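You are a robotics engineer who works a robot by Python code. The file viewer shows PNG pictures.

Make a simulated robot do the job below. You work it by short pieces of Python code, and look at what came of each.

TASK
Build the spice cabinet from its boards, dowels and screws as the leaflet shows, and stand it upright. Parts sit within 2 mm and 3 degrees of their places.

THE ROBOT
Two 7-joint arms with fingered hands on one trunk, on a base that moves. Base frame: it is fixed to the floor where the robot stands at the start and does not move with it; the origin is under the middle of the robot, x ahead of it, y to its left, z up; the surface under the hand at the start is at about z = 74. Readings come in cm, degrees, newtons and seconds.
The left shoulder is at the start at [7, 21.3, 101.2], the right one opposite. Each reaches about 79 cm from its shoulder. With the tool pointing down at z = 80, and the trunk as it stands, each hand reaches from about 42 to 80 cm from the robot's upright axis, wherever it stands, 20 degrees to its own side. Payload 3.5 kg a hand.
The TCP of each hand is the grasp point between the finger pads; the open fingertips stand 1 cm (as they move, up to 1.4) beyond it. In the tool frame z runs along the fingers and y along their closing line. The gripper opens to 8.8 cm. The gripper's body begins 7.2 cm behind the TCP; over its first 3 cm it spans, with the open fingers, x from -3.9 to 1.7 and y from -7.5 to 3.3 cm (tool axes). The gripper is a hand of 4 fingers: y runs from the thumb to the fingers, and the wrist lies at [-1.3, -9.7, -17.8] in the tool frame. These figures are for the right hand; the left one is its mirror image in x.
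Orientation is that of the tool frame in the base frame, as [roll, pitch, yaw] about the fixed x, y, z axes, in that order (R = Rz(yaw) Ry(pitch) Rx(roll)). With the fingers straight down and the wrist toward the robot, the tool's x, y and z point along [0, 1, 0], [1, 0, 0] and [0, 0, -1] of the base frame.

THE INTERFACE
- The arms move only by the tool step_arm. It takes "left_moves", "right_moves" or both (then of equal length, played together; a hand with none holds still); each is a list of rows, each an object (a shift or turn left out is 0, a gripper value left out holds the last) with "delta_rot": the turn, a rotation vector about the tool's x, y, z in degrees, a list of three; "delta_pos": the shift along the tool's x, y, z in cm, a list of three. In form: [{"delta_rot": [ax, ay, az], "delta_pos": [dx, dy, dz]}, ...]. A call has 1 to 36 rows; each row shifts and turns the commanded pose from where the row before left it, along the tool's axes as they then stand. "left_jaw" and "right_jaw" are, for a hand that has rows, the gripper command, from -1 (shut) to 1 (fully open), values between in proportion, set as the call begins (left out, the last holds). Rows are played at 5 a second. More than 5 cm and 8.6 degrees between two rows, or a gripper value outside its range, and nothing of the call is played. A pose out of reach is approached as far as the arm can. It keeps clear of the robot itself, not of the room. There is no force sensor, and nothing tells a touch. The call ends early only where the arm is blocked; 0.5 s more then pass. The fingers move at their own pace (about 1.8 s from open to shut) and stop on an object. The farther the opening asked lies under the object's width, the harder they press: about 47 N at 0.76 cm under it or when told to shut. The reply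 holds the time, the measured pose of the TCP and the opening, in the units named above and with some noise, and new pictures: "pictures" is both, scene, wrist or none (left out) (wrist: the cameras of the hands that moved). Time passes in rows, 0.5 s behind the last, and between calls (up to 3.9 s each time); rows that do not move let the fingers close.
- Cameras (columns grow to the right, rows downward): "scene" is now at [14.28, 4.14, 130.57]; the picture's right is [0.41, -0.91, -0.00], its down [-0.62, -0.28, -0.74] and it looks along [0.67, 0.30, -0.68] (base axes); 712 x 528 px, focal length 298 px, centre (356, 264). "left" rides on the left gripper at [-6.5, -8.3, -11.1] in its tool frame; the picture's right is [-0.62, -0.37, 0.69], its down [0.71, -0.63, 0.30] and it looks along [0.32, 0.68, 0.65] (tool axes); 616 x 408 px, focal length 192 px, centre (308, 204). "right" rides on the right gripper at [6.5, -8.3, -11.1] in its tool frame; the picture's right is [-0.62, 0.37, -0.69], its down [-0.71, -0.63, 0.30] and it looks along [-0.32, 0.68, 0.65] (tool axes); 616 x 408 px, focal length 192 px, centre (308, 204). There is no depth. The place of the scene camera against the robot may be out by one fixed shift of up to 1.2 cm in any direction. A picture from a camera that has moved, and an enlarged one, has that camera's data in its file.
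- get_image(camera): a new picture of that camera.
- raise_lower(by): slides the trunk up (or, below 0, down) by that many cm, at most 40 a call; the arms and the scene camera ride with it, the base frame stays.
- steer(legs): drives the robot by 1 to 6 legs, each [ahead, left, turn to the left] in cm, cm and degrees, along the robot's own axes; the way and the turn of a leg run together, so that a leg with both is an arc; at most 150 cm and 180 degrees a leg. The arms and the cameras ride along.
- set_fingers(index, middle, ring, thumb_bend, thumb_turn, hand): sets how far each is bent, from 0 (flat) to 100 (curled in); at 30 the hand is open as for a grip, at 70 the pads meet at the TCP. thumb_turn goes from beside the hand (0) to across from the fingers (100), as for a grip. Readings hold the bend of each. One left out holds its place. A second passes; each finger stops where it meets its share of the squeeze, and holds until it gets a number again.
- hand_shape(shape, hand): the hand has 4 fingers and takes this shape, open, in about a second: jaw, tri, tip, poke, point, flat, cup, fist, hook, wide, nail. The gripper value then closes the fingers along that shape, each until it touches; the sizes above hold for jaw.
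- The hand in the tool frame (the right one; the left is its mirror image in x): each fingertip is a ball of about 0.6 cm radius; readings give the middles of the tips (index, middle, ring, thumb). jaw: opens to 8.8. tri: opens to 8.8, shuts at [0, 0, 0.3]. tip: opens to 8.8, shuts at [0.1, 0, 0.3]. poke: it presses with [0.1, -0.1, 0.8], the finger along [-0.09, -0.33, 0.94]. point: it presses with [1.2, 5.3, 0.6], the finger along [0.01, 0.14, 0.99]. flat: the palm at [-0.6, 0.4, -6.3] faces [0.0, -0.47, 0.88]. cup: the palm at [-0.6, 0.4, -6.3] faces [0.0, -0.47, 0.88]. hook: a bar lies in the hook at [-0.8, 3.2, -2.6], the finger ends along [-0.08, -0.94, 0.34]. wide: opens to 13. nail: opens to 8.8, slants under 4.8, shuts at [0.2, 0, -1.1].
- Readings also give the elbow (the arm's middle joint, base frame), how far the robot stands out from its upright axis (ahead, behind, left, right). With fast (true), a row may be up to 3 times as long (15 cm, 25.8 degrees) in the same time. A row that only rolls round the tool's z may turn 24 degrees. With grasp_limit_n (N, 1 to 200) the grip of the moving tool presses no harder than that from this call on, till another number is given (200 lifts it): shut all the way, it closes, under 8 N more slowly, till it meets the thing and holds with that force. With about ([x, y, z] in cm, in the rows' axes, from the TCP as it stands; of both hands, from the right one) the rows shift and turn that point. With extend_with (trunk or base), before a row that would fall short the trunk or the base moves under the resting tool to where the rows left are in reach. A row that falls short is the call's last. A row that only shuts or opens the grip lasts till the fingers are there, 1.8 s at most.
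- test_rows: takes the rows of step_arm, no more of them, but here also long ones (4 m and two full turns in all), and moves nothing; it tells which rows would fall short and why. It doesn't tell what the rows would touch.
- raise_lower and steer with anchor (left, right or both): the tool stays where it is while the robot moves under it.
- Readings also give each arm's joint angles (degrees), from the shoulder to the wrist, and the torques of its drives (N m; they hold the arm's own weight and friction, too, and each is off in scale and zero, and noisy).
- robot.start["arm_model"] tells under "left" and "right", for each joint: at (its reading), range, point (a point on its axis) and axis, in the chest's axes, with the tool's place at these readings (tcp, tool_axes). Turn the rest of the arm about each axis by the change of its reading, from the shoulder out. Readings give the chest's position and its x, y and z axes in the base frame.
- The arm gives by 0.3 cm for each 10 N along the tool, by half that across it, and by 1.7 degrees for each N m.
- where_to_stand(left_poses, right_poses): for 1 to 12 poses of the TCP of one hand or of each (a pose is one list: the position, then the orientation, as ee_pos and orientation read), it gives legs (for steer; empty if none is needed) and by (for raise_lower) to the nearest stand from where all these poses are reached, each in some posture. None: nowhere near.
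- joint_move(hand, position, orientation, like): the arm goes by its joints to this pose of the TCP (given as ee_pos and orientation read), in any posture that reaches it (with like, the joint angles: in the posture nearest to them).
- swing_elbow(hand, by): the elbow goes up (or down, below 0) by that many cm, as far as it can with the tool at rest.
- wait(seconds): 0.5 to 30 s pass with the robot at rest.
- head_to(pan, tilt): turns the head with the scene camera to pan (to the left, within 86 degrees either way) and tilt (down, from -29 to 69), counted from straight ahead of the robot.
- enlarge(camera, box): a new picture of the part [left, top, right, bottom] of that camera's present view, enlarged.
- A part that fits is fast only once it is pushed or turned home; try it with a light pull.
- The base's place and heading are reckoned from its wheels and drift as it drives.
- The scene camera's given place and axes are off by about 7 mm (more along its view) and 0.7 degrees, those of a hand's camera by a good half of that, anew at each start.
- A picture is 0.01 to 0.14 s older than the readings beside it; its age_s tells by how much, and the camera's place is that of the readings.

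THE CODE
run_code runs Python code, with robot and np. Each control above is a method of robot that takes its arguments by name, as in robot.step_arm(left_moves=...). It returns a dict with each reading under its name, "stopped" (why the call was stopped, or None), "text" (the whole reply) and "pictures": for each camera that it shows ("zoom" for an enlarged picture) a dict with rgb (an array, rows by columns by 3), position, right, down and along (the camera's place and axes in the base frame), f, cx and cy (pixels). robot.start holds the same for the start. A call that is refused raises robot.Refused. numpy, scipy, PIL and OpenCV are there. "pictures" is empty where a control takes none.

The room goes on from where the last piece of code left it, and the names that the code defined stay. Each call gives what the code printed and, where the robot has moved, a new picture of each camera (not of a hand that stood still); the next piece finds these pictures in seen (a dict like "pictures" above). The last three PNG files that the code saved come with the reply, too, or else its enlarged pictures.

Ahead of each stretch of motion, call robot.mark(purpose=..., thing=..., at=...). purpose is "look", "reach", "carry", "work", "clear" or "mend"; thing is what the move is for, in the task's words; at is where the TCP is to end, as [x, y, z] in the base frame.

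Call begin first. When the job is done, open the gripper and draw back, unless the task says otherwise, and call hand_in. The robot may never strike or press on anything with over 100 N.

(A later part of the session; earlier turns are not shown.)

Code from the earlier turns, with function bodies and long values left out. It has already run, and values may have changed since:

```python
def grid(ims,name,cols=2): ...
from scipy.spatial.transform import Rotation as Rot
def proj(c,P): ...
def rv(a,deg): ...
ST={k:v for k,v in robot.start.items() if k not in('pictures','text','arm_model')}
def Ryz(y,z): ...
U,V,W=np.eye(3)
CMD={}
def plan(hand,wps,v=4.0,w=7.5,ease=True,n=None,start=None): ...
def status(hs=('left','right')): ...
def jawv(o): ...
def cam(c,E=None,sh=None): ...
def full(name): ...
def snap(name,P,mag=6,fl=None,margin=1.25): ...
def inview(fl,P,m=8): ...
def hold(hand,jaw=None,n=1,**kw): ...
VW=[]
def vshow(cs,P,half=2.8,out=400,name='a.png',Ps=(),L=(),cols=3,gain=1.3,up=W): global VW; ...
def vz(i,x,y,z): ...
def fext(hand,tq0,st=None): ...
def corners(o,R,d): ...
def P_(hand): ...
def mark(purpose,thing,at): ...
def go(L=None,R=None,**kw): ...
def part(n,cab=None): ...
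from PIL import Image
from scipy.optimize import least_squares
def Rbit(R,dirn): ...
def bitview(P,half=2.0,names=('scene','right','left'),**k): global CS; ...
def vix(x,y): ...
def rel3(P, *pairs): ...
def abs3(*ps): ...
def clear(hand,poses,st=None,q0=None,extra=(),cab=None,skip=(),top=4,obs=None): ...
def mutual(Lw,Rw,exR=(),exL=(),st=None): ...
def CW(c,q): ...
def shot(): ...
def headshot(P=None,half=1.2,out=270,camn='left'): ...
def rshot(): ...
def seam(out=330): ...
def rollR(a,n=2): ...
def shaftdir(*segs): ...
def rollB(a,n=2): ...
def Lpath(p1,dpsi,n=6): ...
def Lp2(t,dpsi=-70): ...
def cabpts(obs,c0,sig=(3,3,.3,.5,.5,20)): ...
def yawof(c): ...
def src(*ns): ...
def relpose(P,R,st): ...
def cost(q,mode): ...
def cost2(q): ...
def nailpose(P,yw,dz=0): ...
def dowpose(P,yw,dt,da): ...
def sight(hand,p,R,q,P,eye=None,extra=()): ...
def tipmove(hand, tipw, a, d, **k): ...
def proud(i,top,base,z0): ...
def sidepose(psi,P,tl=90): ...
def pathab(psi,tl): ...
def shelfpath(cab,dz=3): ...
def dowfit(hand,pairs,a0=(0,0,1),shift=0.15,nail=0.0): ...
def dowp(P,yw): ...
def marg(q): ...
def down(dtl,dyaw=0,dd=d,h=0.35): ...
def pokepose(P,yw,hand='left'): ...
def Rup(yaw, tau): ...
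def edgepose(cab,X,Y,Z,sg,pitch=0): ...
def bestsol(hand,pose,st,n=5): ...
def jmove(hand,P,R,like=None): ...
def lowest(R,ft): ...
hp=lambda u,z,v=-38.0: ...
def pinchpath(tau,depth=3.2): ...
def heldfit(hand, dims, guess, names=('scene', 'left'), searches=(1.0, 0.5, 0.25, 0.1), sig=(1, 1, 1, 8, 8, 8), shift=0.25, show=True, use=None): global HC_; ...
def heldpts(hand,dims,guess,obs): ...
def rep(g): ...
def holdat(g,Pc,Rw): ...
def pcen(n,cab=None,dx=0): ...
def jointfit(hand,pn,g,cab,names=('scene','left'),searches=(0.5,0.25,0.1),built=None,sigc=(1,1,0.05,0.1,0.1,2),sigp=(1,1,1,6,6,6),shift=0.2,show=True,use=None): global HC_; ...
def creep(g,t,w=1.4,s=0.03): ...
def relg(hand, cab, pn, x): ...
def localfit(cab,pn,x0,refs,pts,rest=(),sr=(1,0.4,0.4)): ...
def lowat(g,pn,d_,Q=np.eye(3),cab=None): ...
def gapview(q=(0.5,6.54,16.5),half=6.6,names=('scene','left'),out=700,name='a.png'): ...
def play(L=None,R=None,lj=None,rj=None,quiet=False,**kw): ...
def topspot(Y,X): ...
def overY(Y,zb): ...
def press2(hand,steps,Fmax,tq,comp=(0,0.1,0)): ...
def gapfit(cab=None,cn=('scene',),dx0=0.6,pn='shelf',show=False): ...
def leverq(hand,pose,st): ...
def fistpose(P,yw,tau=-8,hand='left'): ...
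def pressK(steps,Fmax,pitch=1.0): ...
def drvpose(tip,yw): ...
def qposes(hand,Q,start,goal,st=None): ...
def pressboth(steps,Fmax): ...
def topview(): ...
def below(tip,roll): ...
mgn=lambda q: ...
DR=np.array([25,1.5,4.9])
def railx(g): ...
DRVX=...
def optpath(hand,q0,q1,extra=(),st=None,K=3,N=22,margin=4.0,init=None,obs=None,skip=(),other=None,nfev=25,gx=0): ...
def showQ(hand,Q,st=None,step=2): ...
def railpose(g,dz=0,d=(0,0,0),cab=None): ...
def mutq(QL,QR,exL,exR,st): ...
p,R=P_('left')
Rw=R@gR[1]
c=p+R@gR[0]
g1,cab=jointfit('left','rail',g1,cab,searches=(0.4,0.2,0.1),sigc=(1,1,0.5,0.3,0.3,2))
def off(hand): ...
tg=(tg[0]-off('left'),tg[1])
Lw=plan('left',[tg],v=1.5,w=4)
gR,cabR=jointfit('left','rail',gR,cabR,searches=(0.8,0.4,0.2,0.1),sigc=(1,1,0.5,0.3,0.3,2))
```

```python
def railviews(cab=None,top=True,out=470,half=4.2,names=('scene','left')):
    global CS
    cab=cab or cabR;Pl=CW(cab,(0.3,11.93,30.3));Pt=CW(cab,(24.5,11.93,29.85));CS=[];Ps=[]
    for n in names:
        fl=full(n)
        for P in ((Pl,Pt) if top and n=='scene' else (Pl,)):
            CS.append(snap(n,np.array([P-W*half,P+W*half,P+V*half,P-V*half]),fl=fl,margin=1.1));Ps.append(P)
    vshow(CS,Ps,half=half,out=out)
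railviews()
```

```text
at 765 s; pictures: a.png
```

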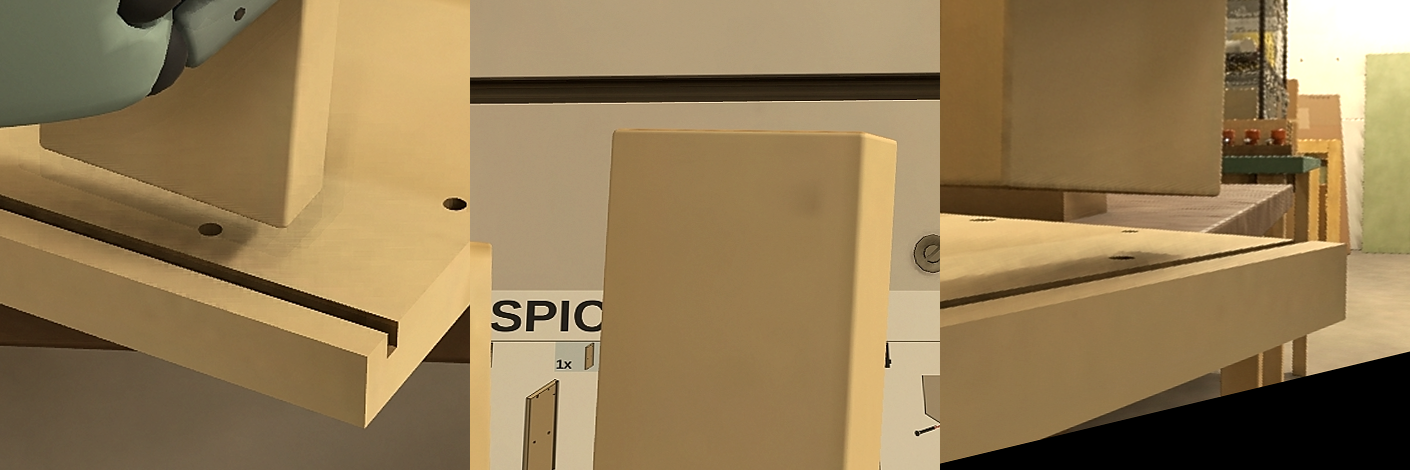

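```python
RP={'lbr':(0,12.68,32.3),'lbl':(0,12.68,27.4),'lfr':(0,11.18,32.3),'lfl':(0,11.18,27.4),'tbl':(25,12.68,27.4),'tbr':(25,12.68,32.3),'tfr':(25,11.18,32.3),'tfl':(25,11.18,27.4)}
AP={'c':(0,14,34),'cb':(-1.5,14,34),'sR':(0,11.93,29.85),'sT':(0,9,33.25),'dT':(0,3.48,33.25),'g1':(0,12.85,34),'g2':(0,13.25,34),'f':(0,0,34)}
def localfit2(cab,pn,x0,refs,pts,rest=(),sr=(10,10,10),sp=2.0,sc=0.5):
    o,R,d=part(pn,(np.zeros(3),np.eye(3)));low=o+np.array([0,d[1]/2,d[2]/2]);nm=sorted(set(v['name'] for v in VW));x0=np.array(x0,float)
    def res(x):
        Q=Rot.from_rotvec(np.radians(x[3:6])).as_matrix();r=[]
        for lst,mvb in ((refs,0),(pts,1)):
            for q,px in lst:
                v=VW[vix(*px)];i=nm.index(v['name']);q=np.array(q,float);q=low+x[:3]+Q@(q-low) if mvb else q
                k=dict(cam(v));k['position']=k['position']+x[6+3*i:9+3*i];Pw=CW(cab,q);s=v['f']/np.linalg.norm(Pw-v['p'])
                r+=list((proj(k,Pw)[0]+v['off']-px)/s/0.04)
        for q,h in rest: r.append(((low+x[:3]+Q@(np.array(q,float)-low))[0]-h)/0.01)
        return np.r_[r,(x[:3]-x0[:3])/sp,(x[3:6]-x0[3:6])/np.array(sr),x[6:]/sc]
    so=least_squares(res,np.r_[x0,np.zeros(3*len(nm))]);sd=np.sqrt(np.diag(np.linalg.inv(so.jac.T@so.jac)))
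    print('low',so.x[:3],'rot',so.x[3:6],'sd',sd[:6],'max',np.abs(so.fun).max().round(1),'cost %.1f'%so.cost,dict(zip(nm,so.x[6:].reshape(-1,3).round(2).tolist())));return so.x[:6]
def rfit(A,Rr,**k): return localfit2(cabR,'rail',np.zeros(6),[(AP[a[0]],a[1:]) for a in A],[(RP[a[0]],a[1:]) for a in Rr],**k)
x=rfit([('c',366,357),('cb',365,428),('sR',210,229),('sT',455,203),('g1',398,322),('g2',388,334),('c',1345,243),('cb',1345,321),('sR',1121,257),('sT',1129,231),('dT',983,219)],
       [('lbr',286,229),('lbl',39,144),('lfr',323,190),('tbl',613,129),('tbr',863,132),('tfr',897,141),('lbr',1220,196),('lbl',1002,187)])
```

```text
low [ 1.28  0.03 -0.65] rot [ 0.34 -4.73  1.78] sd [0.02 0.03 0.03 0.55 0.27 0.52] max 4.3 cost 81.7 {'v': [-0.56, -0.03, 0.09]}
at 765 s; pictures: none, as the robot has not moved
```

```python
import inspect
def localfit2(cab,pn,x0,refs,pts,rest=(),sr=(10,10,10),sp=2.0,sc=0.5):
    o,R,d=part(pn,(np.zeros(3),np.eye(3)));low=o+np.array([0,d[1]/2,d[2]/2]);nms=[c['name'] for c in CS];nm=sorted(set(nms));x0=np.array(x0,float)
    def res(x):
        Q=Rot.from_rotvec(np.radians(x[3:6])).as_matrix();r=[]
        for lst,mvb in ((refs,0),(pts,1)):
            for q,px in lst:
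                j=vix(*px);v=VW[j];i=nm.index(nms[j]);q=np.array(q,float);q=low+x[:3]+Q@(q-low) if mvb else q
                k=dict(cam(v));k['position']=k['position']+x[6+3*i:9+3*i];Pw=CW(cab,q);s=v['f']/np.linalg.norm(Pw-v['p'])
                r+=list((proj(k,Pw)[0]+v['off']-px)/s/0.04)
        for q,h in rest: r.append(((low+x[:3]+Q@(np.array(q,float)-low))[0]-h)/0.01)
        return np.r_[r,(x[:3]-x0[:3])/sp,(x[3:6]-x0[3:6])/np.array(sr),x[6:]/sc]
    so=least_squares(res,np.r_[x0,np.zeros(3*len(nm))]);sd=np.sqrt(np.diag(np.linalg.inv(so.jac.T@so.jac)))
    print('low',so.x[:3],'rot',so.x[3:6],'sd',sd[:6],'max',np.abs(so.fun).max().round(1),'cost %.1f'%so.cost,dict(zip(nm,so.x[6:].reshape(-1,3).round(2).tolist())));return so.x[:6]
x=rfit([('c',366,357),('cb',365,428),('sR',210,229),('sT',455,203),('g1',398,322),('g2',388,334),('c',1345,243),('cb',1345,321),('sR',1121,257),('sT',1129,231),('dT',983,219)],
       [('lbr',286,229),('lbl',39,144),('lfr',323,190),('tbl',613,129),('tbr',863,132),('tfr',897,141),('lbr',1220,196),('lbl',1002,187)])
print(relg('left',cabR,'rail',x))
```

```text
low [ 1.11  0.01 -0.66] rot [ 1.8  -3.58 -0.36] sd [0.03 0.03 0.03 0.57 0.29 0.57] max 1.5 cost 7.3 {'left': [-0.46, -0.61, -0.01], 'scene': [-0.08, 0.0, -0.21]}
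(array([2.83, 0.49, 0.93]), array([[ 0.93,  0.36, -0.01],
       [ 0.  ,  0.02,  1.  ],
       [ 0.36, -0.93,  0.02]]))
at 765 s; pictures: none, as the robot has not moved
```

```python
gR=relg('left',cabR,'rail',x)
tq=np.array(ST['left_joint torques'])
a=lowat(gR,'rail',(0.35,0,0),cab=cabR);b=lowat(gR,'rail',(-0.15,0,0),cab=cabR)
go(L=plan('left',[a],n=2,ease=False)+[b])
print(fext('left',tq),ST['left_fingertips'],ST['left_bend'])
railviews()
```

```text
left at [49.28 12.39 85.14] dev [-0.29 -0.13  0.31] rot [ 0.1 -0.5  0.2] open 3.04 q [109, 50, 97, 115, -4, 0, -172]
[ 1.32 -0.89  6.24] [[-0.53, 2.58, 0.33], [0.96, 2.61, 0.36], [2.37, 2.21, -0.01], [-0.19, -2.86, 0.17]] [52.0, 52.0, 55.0, 55.0, 99.0]
at 766 s; pictures: scene, left, a.png
```

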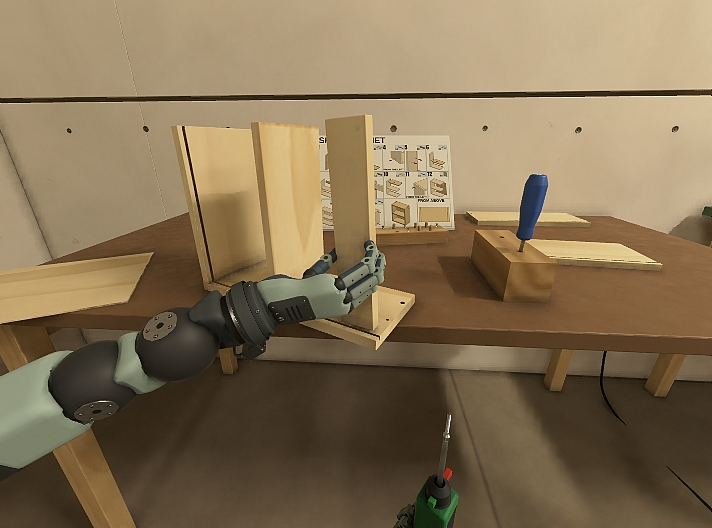

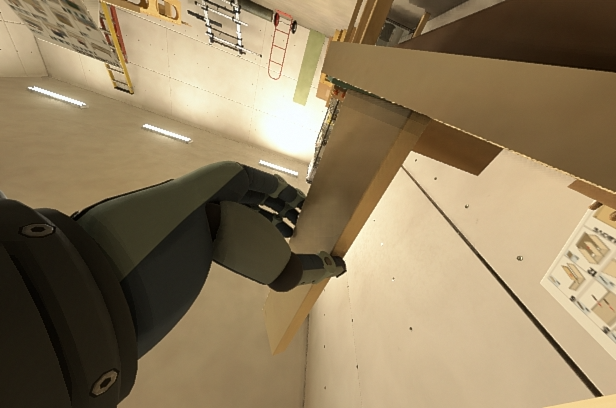

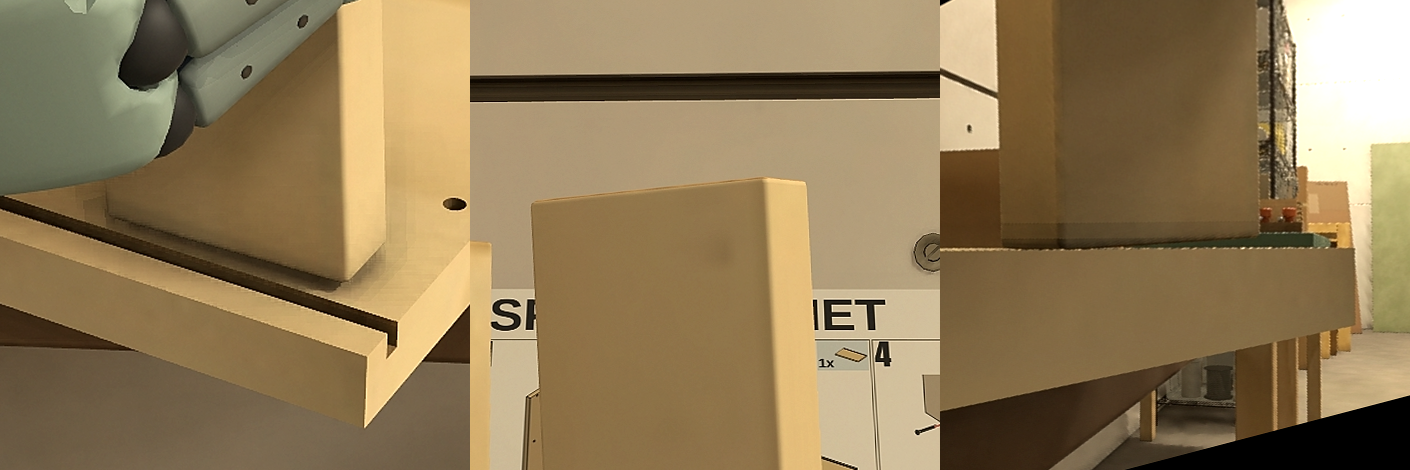

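```python
As=[('c',366,357),('cb',365,428),('sT',455,203),('g1',398,322),('g2',388,334)]
x=rfit(As+[('c',1354,249),('cb',1352,327)],
       [('lbr',343,282),('lbl',107,214),('lfr',385,243),('tbl',531,202),('tbr',765,178),('tfr',807,182),('lbr',1259,234)],rest=[((0,11.93,27.4),0)])
```

```text
low [ 0.13 -0.14  0.54] rot [-1.28  2.89  0.69] sd [0.01 0.04 0.03 0.67 0.26 0.45] max 1.1 cost 4.7 {'left': [-0.37, -0.53, -0.05], 'scene': [-0.1, 0.01, -0.19]}
at 766 s; pictures: none, as the robot has not moved
```

```python
gR=relg('left',cabR,'rail',x)
a=lowat(gR,'rail',(0.05,-0.14,0.54),Q=rv(U,-1.28),cab=cabR)
go(L=plan('left',[a],n=3,ease=False),lj=-1,grasp_limit_n=12)
print(fext('left',tq),ST['left_fingertips'],ST['left_bend'])
railviews()
```

```text
left at [49.27 11.97 84.96] dev [-0.21 -0.08  0.16] rot [-0.2 -0.1 -0. ] open 3.93 q [111, 50, 96, 114, -1, -2, -172]
[ 2.66 -2.34  4.86] [[-0.58, 2.72, 0.28], [1.0, 2.69, 0.23], [2.37, 2.21, -0.01], [0.02, -2.97, 0.33]] [51.0, 51.0, 55.0, 55.0, 100.0]
at 767 s; pictures: scene, left, a.png
```

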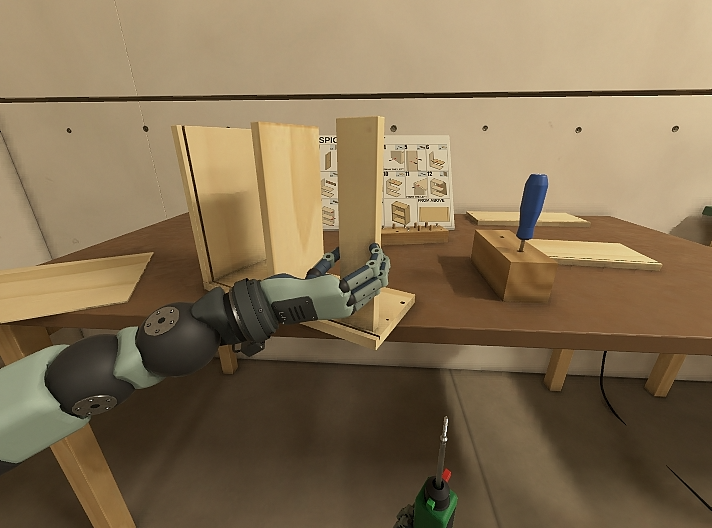

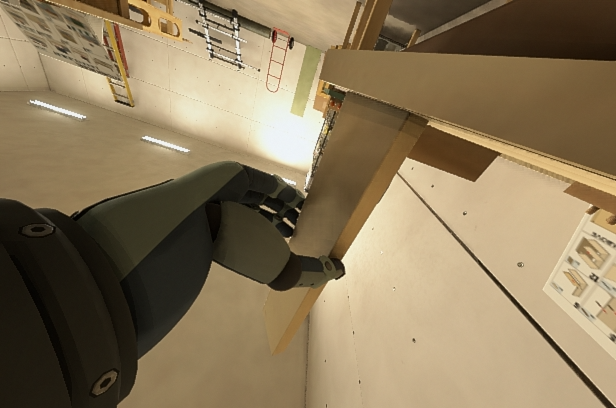

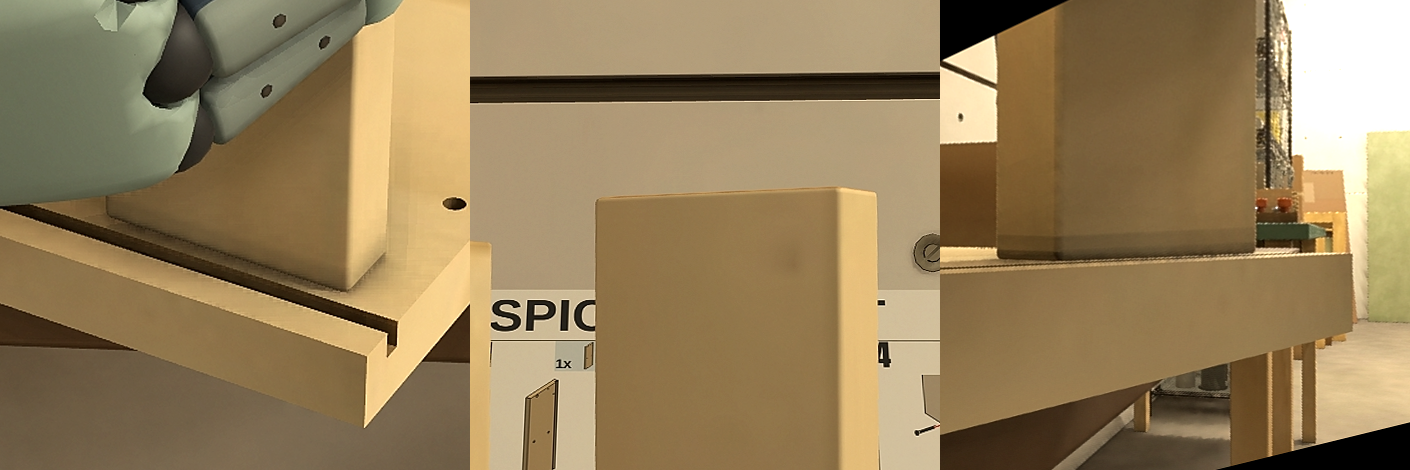

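```python
x=rfit(As+[('c',1351,254),('cb',1351,332)],
       [('lbr',347,292),('lbl',107,214),('lfr',386,252),('tbl',596,199),('tbr',839,187),('tfr',877,193),('lbr',1254,253),('lbl',1058,260)],rest=[((0,11.93,27.4),0)])
gL_=heldfit('left',DR,(np.array([2.86,-0.2,0.89]),gR[1]),names=('left',),shift=0,searches=(0.6,0.3,0.15,0.1));print(gL_[1].round(3))
p,R=P_('left');Rw=R@gL_[1];cw=p+R@gL_[0];print('foot FK',cw-Rw[:,0]*12.5,'cab',CW(cabR,(0,11.93+x[1],29.85+x[2])),Rw.round(3))
```

```text
low [ 0.   -0.19  0.54] rot [-0.56  0.03  0.16] sd [0.01 0.04 0.03 0.61 0.25 0.47] max 1.2 cost 2.8 {'left': [-0.39, -0.61, 0.07], 'scene': [-0.1, 0.01, -0.19]}
fit [49.4  12.4  87.9  -0.09 -0.13  1.42] n 108 inl 95 edges 6 sd [0.03 0.07 0.01 0.35 0.18 0.58] shift 
in hand [ 2.75 -0.57  0.96] [1.3 0.1 0.5]
[[ 0.94  0.35  0.04]
 [-0.05  0.02  1.  ]
 [ 0.34 -0.94  0.04]]
foot FK [49.45 12.33 75.4 ] cab [49.17 11.57 75.46] [[-0.   -0.91 -0.42]
 [ 0.01  0.42 -0.91]
 [ 1.   -0.01  0.  ]]
at 767 s; pictures: a.png
```

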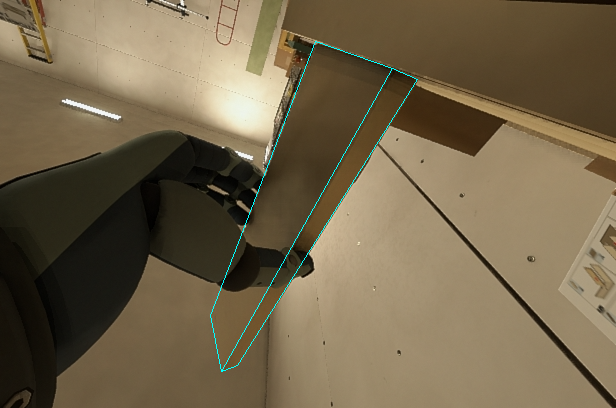

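```python
p,R=P_('left');axp=p+R@np.array([0,-0.15,-0.03]);Xc,Yc,Zc=cabR[1].T
Rn=rv(Zc,1e-9)@Ryz(Zc,-Yc*np.cos(np.radians(6))-W*np.sin(np.radians(6)));print(Rn.round(2))
Pn=axp-Rn@np.array([0,-0.12,0.27]);print(Pn,Pn-p)
mark('mend','rail',Pn)
hold('left',jaw=jawv(6.4))
print(ST['left_fingertips'])
go(L=plan('left',[(Pn-off('left'),Rn)],w=6))
print(ST['left_fingertips'])
railviews()
```

```text
[[ 0.1  -0.42  0.9 ]
 [-0.04 -0.91 -0.42]
 [ 0.99  0.   -0.1 ]]
[49.02 12.12 84.98] [-0.25  0.15  0.02]
left at [49.26 11.97 84.79] dev [-0.22 -0.08 -0.01] rot [ 0.2 -0.1  0.1] open 6.59 q [111, 50, 96, 114, -1, -2, -172]
[[-0.49, 3.82, 0.43], [0.86, 3.8, 0.29], [2.33, 3.74, -0.06], [-0.01, -3.9, 0.28]]
left at [48.93 12.04 84.91] dev [-0.3  -0.17 -0.08] rot [-0.  -0.2 -0.2] open 6.58 q [126, 46, 96, 106, 23, -14, -144]
[[-0.49, 3.82, 0.43], [0.86, 3.8, 0.29], [2.33, 3.74, -0.06], [-0.01, -3.9, 0.28]]
at 770 s; pictures: scene, left, a.png
```

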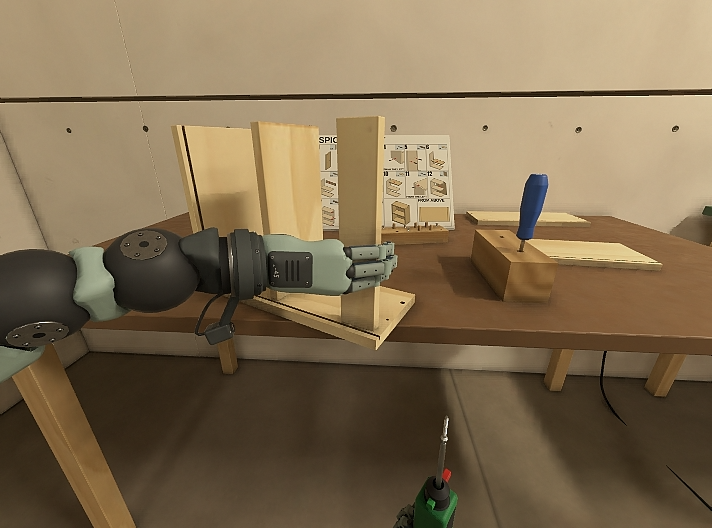

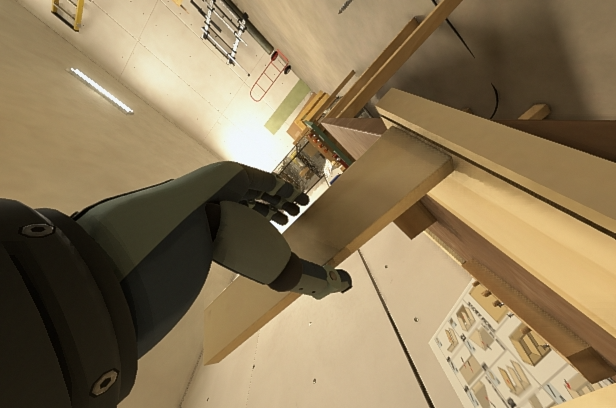

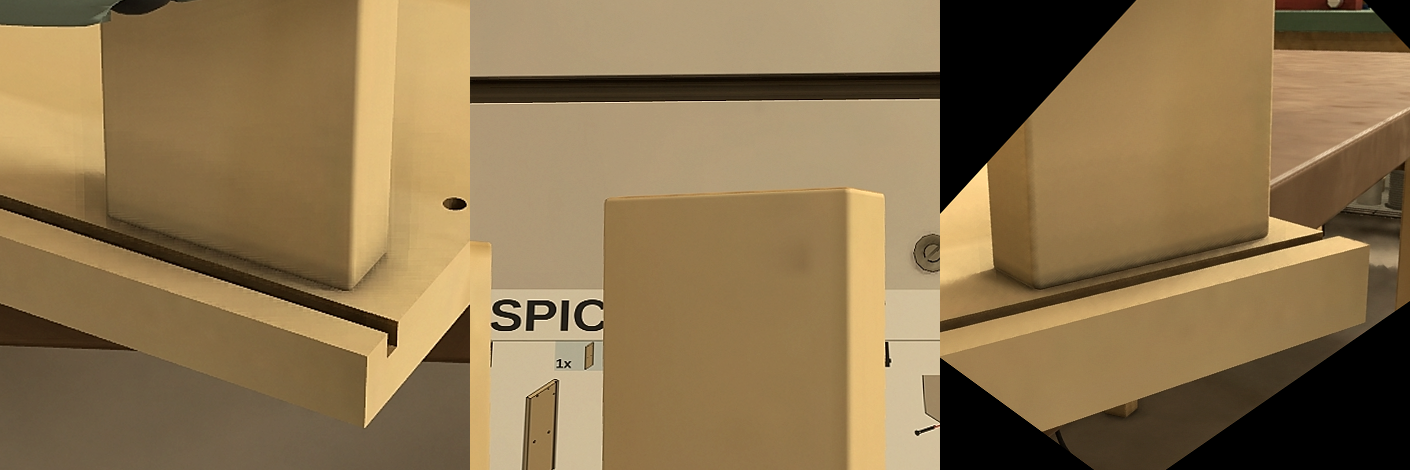

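```python
p,R=P_('left');g_=(R.T@(cw-p),R.T@Rw)
gL_=heldfit('left',DR,g_,names=('left',),shift=0,searches=(0.5,0.3,0.15,0.1),show=False);print('axis at pinch',gL_[0]-gL_[1][:,0]*gL_[0][0]/gL_[1][0,0],gL_[1].round(3))
x0=rfit(As+[('c',1368,245),('cb',1365,322)],
       [('lbr',348,291),('lbl',108,215),('lfr',387,252),('tbl',605,199),('tbr',848,187),('tfr',884,194),('lbr',1268,237),('lbl',1034,289),('lfl',996,270)],rest=[((0,11.93,27.4),0),((0,11.93,32.3),0)])
```

```text
fit [49.45 12.34 87.77  0.08  0.36  1.73] n 115 inl 107 edges 6 sd [0.04 0.06 0.06 0.44 0.31 0.58] shift 
in hand [ 2.88 -0.49  0.05] [ 1.7 -0.4 -0.3]
axis at pinch [ 0.   -0.48  0.34] [[ 0.99 -0.1   0.01]
 [-0.01  0.04  1.  ]
 [-0.1  -0.99  0.03]]
low [-0.   -0.19  0.56] rot [-0.18  0.06 -0.54] sd [0.01 0.04 0.03 0.6  0.14 0.29] max 1.1 cost 4.2 {'left': [-0.44, -0.5, 0.02], 'scene': [-0.09, 0.01, -0.2]}
at 771 s; pictures: 2601_zoom.png
```

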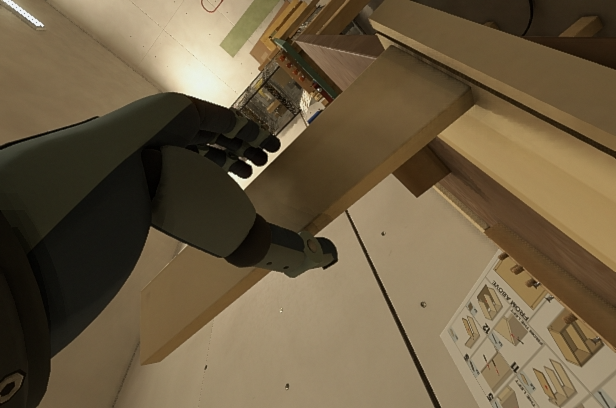

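```python
tq=np.array(ST['left_joint torques'])
hold('left',jaw=-1,grasp_limit_n=12)
print(fext('left',tq),ST['left_fingertips'],ST['left_bend'])
railviews()
```

```text
left at [48.93 12.04 84.92] dev [-0.3  -0.17 -0.07] rot [-0.  -0.2 -0.2] open 4.84 q [126, 46, 96, 106, 23, -14, -144]
[ 0.01 -0.17 -0.  ] [[-0.45, 2.77, 0.45], [0.9, 2.86, 0.44], [2.29, 2.86, 0.04], [-0.01, -3.28, 0.29]] [49.0, 49.0, 50.0, 46.0, 99.0]
at 772 s; pictures: scene, left, a.png
```

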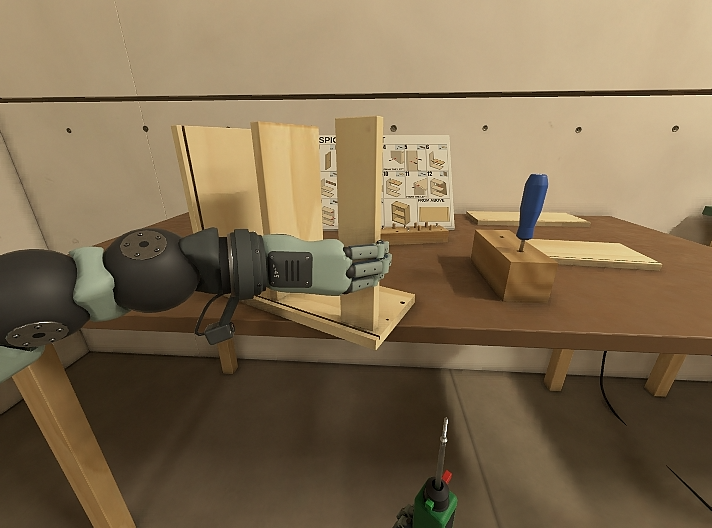

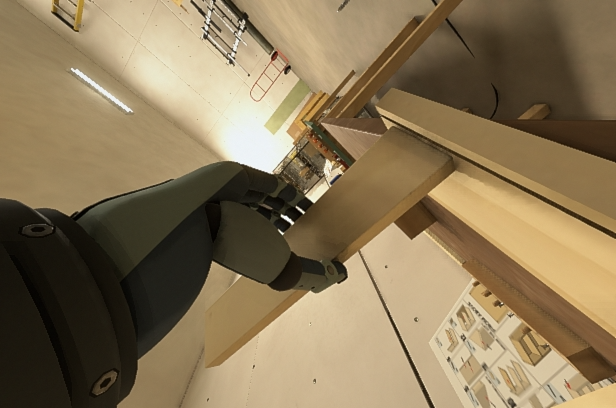

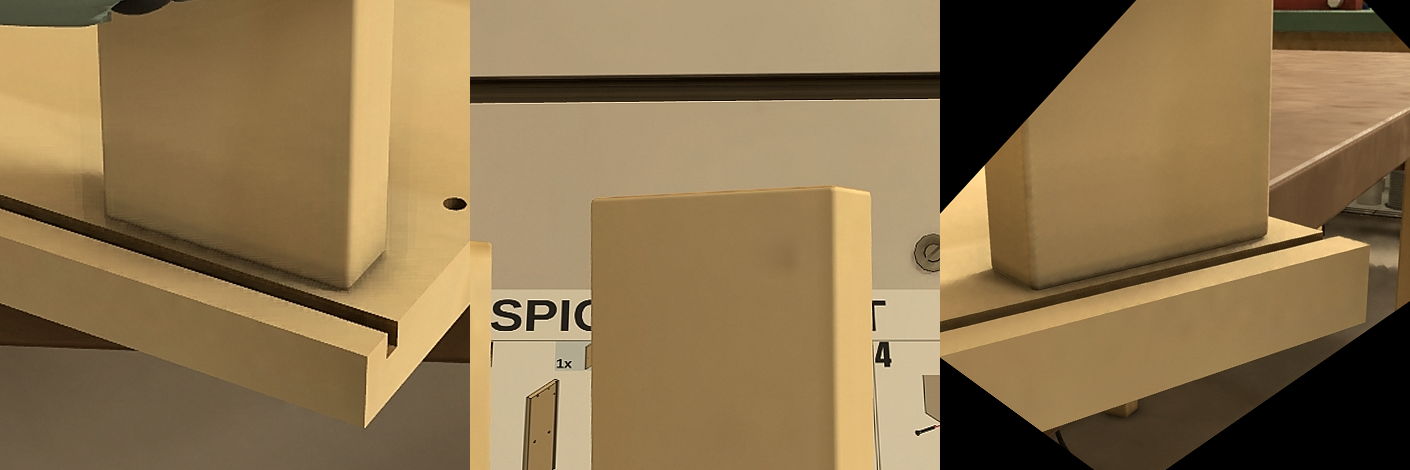

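```python
d=Yc*0.17-Zc*0.52;p,R=CMD['left']
mark('carry','rail',p+d)
play(L=[(p+W*0.2,R),(p+W*0.25+d*0.6,R),(p+W*0.15+d,R),(p+d-W*0.05,R)])
print(fext('left',tq),ST['left_fingertips'],ST['left_bend'])
railviews()
```

```text
left at [48.98 12.58 84.94] dev [-0.32 -0.17 -0.  ] rot [-0.2 -0.3 -0.2] open 4.32 q [125, 46, 98, 105, 24, -15, -145]
[-0.06 -1.31  0.46] [[-0.51, 2.71, 0.24], [0.97, 2.69, 0.3], [2.28, 2.67, 0.0], [-0.02, -3.1, 0.34]] [51.0, 51.0, 52.0, 50.0, 100.0]
at 773 s; pictures: scene, left, a.png
```

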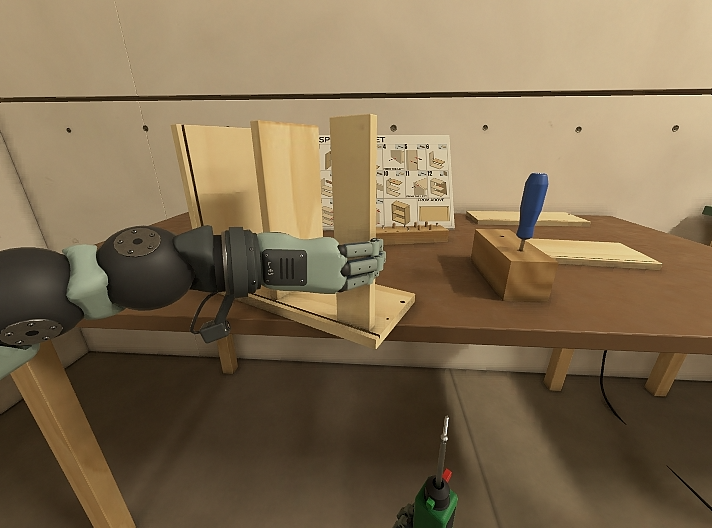

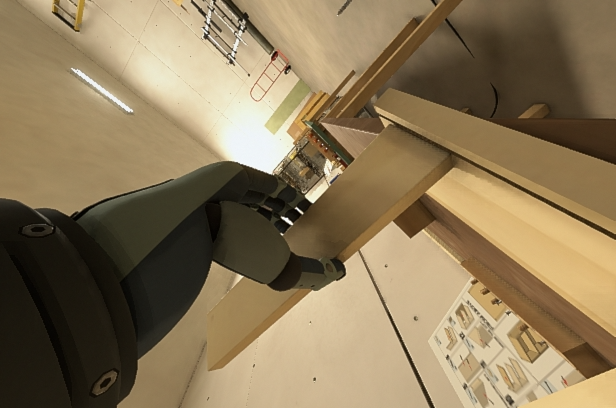

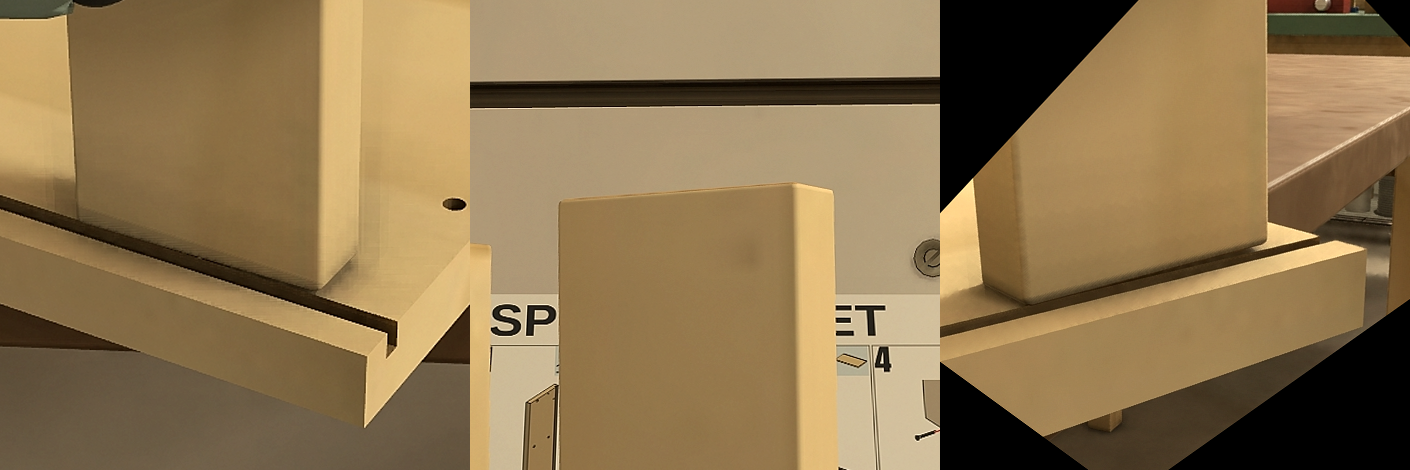

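```python
As=[('c',366,358),('cb',365,429),('sT',455,204),('g1',398,323),('g2',388,335)]
x=rfit(As+[('c',1365,249),('cb',1362,327)],
       [('lbr',317,291),('lbl',78,217),('lfr',358,252),('tbl',559,201),('tbr',794,183),('tfr',834,190),('lbr',1266,243),('lbl',1028,305),('lfl',984,285)],rest=[((0,11.93,27.4),0)])
```

```text
low [0.06 0.19 0.17] rot [-0.58  1.46 -1.35] sd [0.01 0.04 0.03 0.59 0.25 0.45] max 1.3 cost 4.0 {'left': [-0.47, -0.47, 0.13], 'scene': [-0.06, 0.01, -0.2]}
at 773 s; pictures: none, as the robot has not moved
```

```python
gR=relg('left',cabR,'rail',x)
a=lowat(gR,'rail',(0.16,-0.02,0),cab=cabR);b=lowat(gR,'rail',(-0.15,-0.02,0),cab=cabR)
play(L=[a,a,b])
print(fext('left',tq),ST['left_fingertips'],ST['left_bend'])
railviews()
```

```text
left at [48.94 12.53 84.91] dev [-0.32 -0.16  0.17] rot [-0.1 -0.4  0.1] open 4.32 q [126, 47, 97, 107, 24, -13, -147]
[ 2.08 -1.56  3.19] [[-0.48, 2.61, 0.3], [1.02, 2.67, 0.28], [2.28, 2.67, 0.0], [0.09, -3.08, 0.19]] [52.0, 51.0, 52.0, 50.0, 100.0]
at 774 s; pictures: scene, a.png
```

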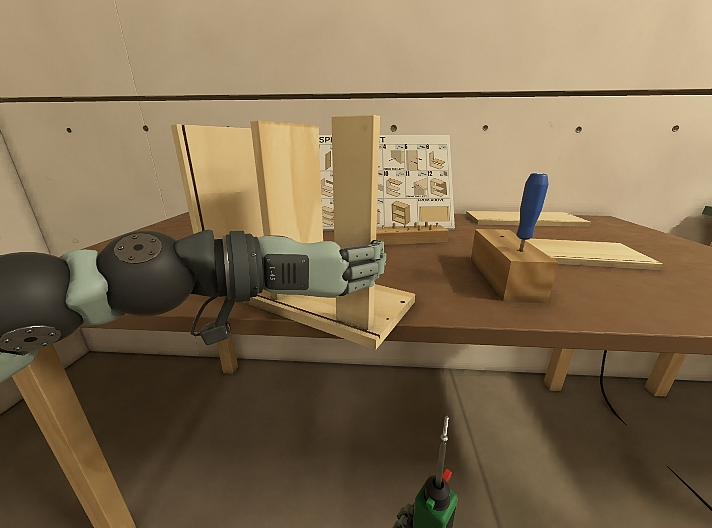

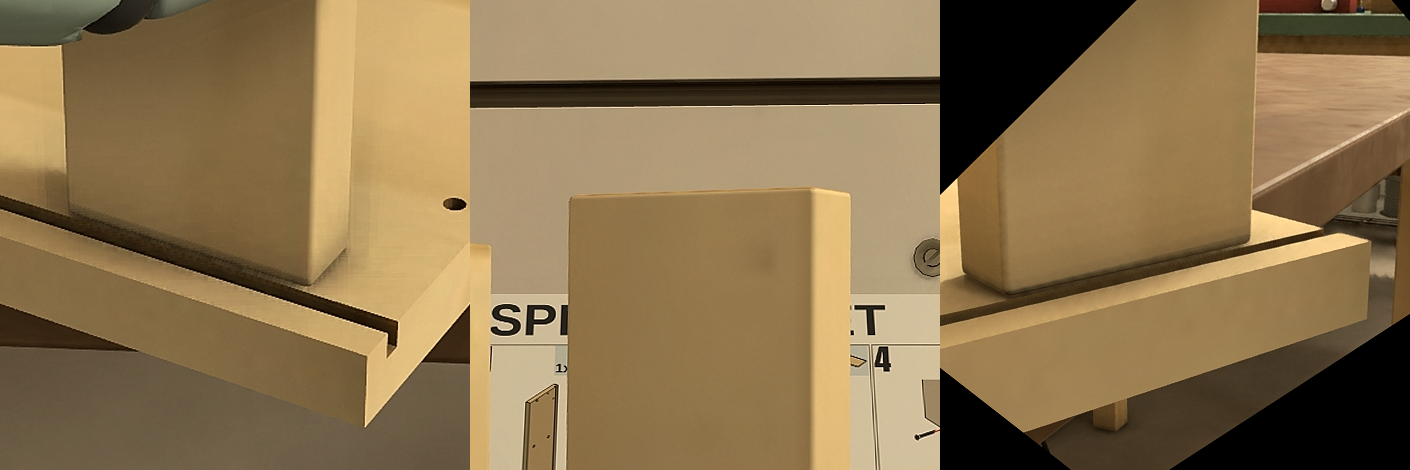

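```python
x=rfit(As+[('c',1370,240),('cb',1367,318)],
       [('lbr',308,285),('lbl',69,211),('lfr',348,246),('tbl',570,197),('tbr',812,187),('tfr',851,194),('lbr',1250,243),('lbl',1005,294),('lfl',964,275)],rest=[((0,11.93,27.4),0)])
p,R=P_('right');tipw=p+R@np.array([-0.8,0.13,21.6])
CS=[snap(n,np.array([tipw-W*9,tipw+W*2,tipw+V*3,tipw-V*3])) for n in ('scene','right')]+[snap('right',CW(cabR,[(-1.5,11.93,29.85),(-1.5,14,34),(-1.5,9,33.25),(-1.5,11,26)]))]
vshow(CS,[tipw-W*4,tipw-W*3,CW(cabR,(-1.5,11.93,29.85))],half=6,out=450)
```

```text
low [-0.01 -0.01 -0.14] rot [ 0.39 -0.23 -0.41] sd [0.01 0.04 0.03 0.59 0.25 0.45] max 1.0 cost 4.5 {'left': [-0.39, -0.49, -0.07], 'scene': [-0.02, 0.01, -0.23]}
at 774 s; pictures: a.png
```

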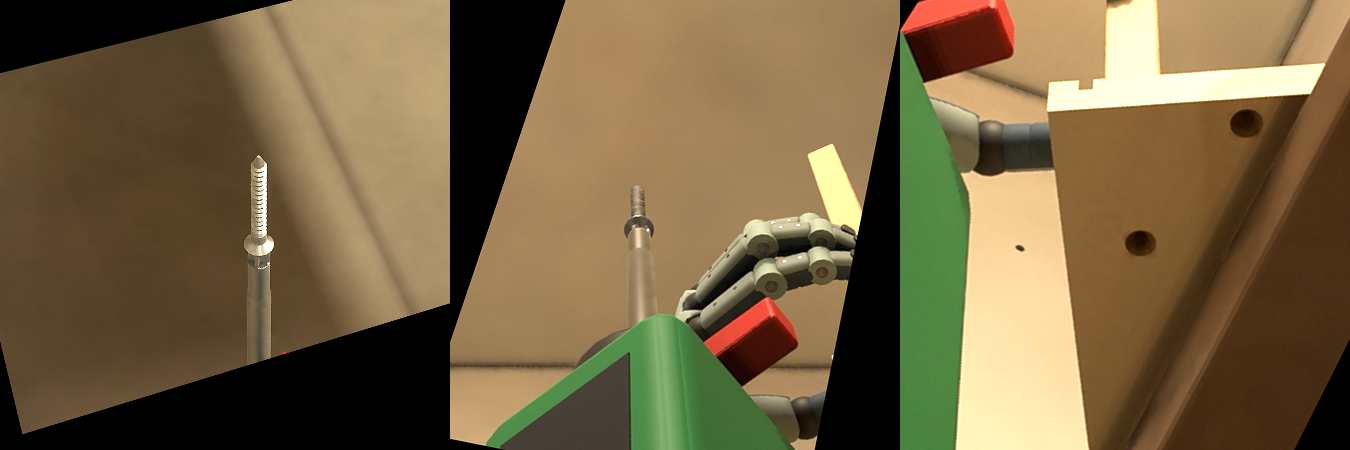

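```python
p,R=P_('right');T=abs3((259,155),(636,187));Hd=abs3((259,248),(639,230));print('tip tool',R.T@(T-p),'head',R.T@(Hd-p))
hR=vz(2,1141,243,74.1);print('hole by right cam',hR,vz(2,1247,123,74.1),'model',CW(cabR,(-1.5,11.93,29.85)),CW(cabR,(-1.5,9,33.25)))
print(ST['right_fingertips']);status()
```

```text
abs (array([39.73,  1.42, 70.68]), array([0.21, 0.21]))
abs (array([39.94,  1.26, 66.84]), array([0.18, 0.18]))
tip tool [-1.38 -0.86 21.14] head [-1.13 -0.84 17.3 ]
hole by right cam [49.89 12.63 74.1 ] [51.11  8.2  74.1 ] model [49.23 12.14 73.96] [50.47  7.83 73.96]
[[0.39, 2.0, 0.36], [-0.86, 1.99, 0.28], [-2.31, 1.99, -0.09], [-0.08, -2.61, 0.2]]
left at [48.94 12.53 84.91] dev [-0.32 -0.16  0.17] rot [-0.1 -0.4  0.1] open 4.32 q [126, 47, 97, 107, 24, -13, -147]
right at [41.35  1.1  49.54] dev [-0.15  0.1  -0.11] rot [-0.3 -0.   0.1] open 2.4 q [5, 30, 128, 100, -41, -54, 41]
at 774 s; pictures: none, as the robot has not moved
```

```python
STIP=np.array([-1.38,-0.86,21.14]);BA=STIP-np.array([-0.7,-0.3,0]);BA/=np.linalg.norm(BA)
hR=np.array([49.7,12.5,74.1])
Ru=Rbit(CMD['right'][1],W);t1=(hR-W*1.3-Ru@STIP,Ru)
Rw=plan('right',[t1],v=2.5);clear('right',Rw,extra=DRVX,cab=cabR);mutual([CMD['left']],Rw,exR=DRVX)
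mark('carry','screw',t1[0])
go(R=Rw)
def underviews(half=2.2,names=('scene','right','left'),dz=0.7):
    global CS
    P=hR-W*dz;CS=[snap(n,np.array([P-W*half,P+W*half,P+V*half,P-V*half])) for n in names if inview(full(n),P,0)];vshow(CS,P,half=half,out=450,gain=1.6)
underviews(3)
```

```text
right ikerr 0.0 [(0.4, 'A', 'screw', 7), (1.9, 'table', 'screw', 7), (11.8, 'shelf', 'screw', 7), (22.4, 'block', 'screw', 1)] q [31, 10, 109, 72, -59, -41, 54]
mutual (9.8, 'hand', 'screw', 6)
right at [50.43 12.3  51.45] dev [ 0.    0.02 -0.16] rot [ 0.1 -0.2  0.1] open 2.44 q [23, 9, 126, 78, -36, -48, 40]
at 777 s; pictures: scene, right, a.png
```

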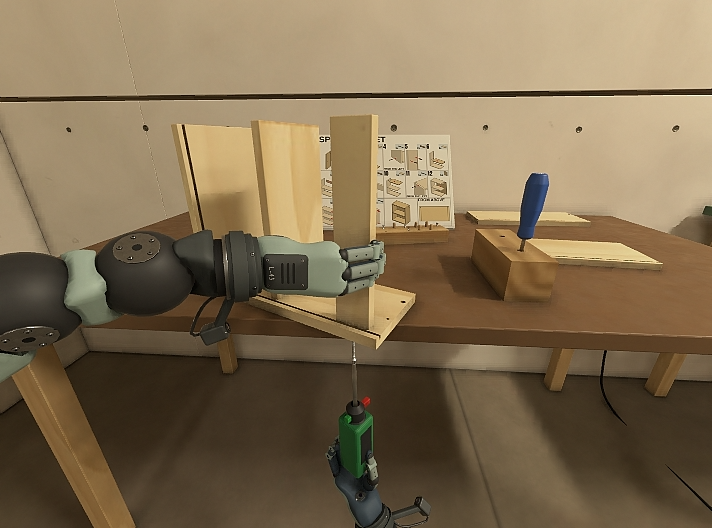

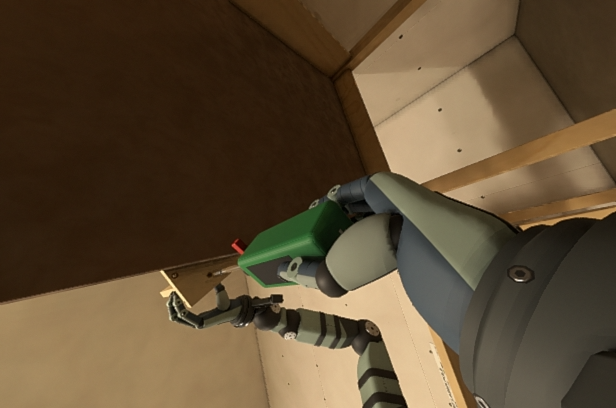

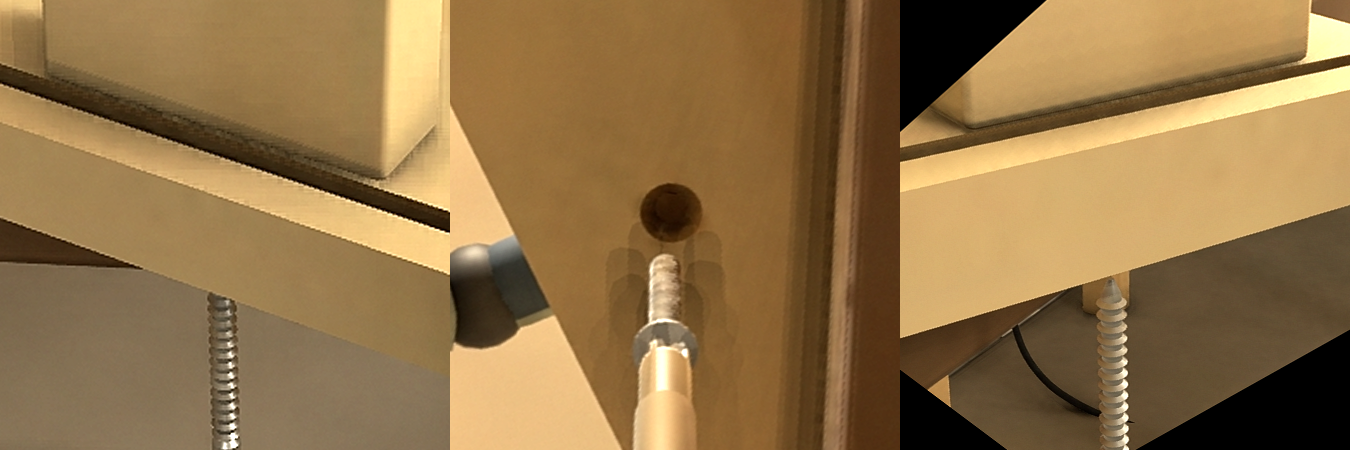

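```python
SHF={'left':np.array([-0.41,-0.49,-0.03]),'scene':np.array([-0.03,0.01,-0.23]),'right':np.zeros(3)}
def ppx(j,q):
    v=VW[j];k=dict(cam(v));k['position']=k['position']+SHF[CS[j]['name']];return proj(k,CW(cabR,q))[0]+v['off']
hq=(-1.5,11.93,29.85);print([ppx(j,hq).round(0) for j in range(3)],[ppx(j,(-1.5,14,29.85)).round(0) for j in (0,2)])
d=rel3(hR,((665,257),(671,212)),((1111,279),tuple(ppx(2,hq))))
v=VW[0];print('scene lateral',(ppx(0,hq)[0]-221)/(v['f']/np.linalg.norm(hR-v['p'])),d@v['M'][:,0])
print('shaft', VW[2]['M'][:,0],VW[0]['M'][:,0])
```

```text
[array([249., 196.]), array([640., 186.]), array([1123.,  187.])] [array([166., 276.]), array([1223.,  239.])]
rel [ 0.04 -0.28  1.19] res [-0.04 -0.03 -0.05  0.01]
scene lateral 0.3703287855545461 0.28709821169471794
shaft [-0.86 -0.51  0.  ] [ 0.11 -0.99  0.  ]
at 777 s; pictures: none, as the robot has not moved
```

```python
p,R=CMD['left'];dl=Zc*0.14+Yc*0.0
pr,Rr=CMD['right'];dr=np.array([0.04,-0.33,0])
play(L=[(p+W*0.28,R),(p+W*0.28+dl,R),(p+dl,R)],R=[(pr+dr*0.7+W*0.3,Rr),(pr+dr+W*0.7,Rr),(pr+dr+W*1.05,Rr)])
print(fext('left',tq),ST['left_fingertips'],ST['right_fingertips'])
railviews();VWr,CSr=VW,CS;Image.open('a.png').save('b.png')
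underviews(3)
```

```text
left at [48.76 12.53 84.82] dev [-0.44 -0.03  0.08] rot [ 0.  -0.4  0.1] open 4.32 q [126, 46, 97, 107, 24, -13, -146]
right at [50.33 11.89 52.35] dev [-0.13 -0.06 -0.31] rot [ 0.1 -0.2  0.1] open 2.44 q [23, 10, 126, 80, -35, -46, 40]
[ 0.67 -0.49  3.13] [[-0.48, 2.61, 0.3], [1.02, 2.67, 0.28], [2.28, 2.67, 0.0], [0.09, -3.08, 0.19]] [[0.39, 2.0, 0.36], [-0.8, 1.97, 0.3], [-2.36, 2.05, -0.08], [-0.08, -2.61, 0.2]]
at 778 s; pictures: scene, right, b.png, a.png
```

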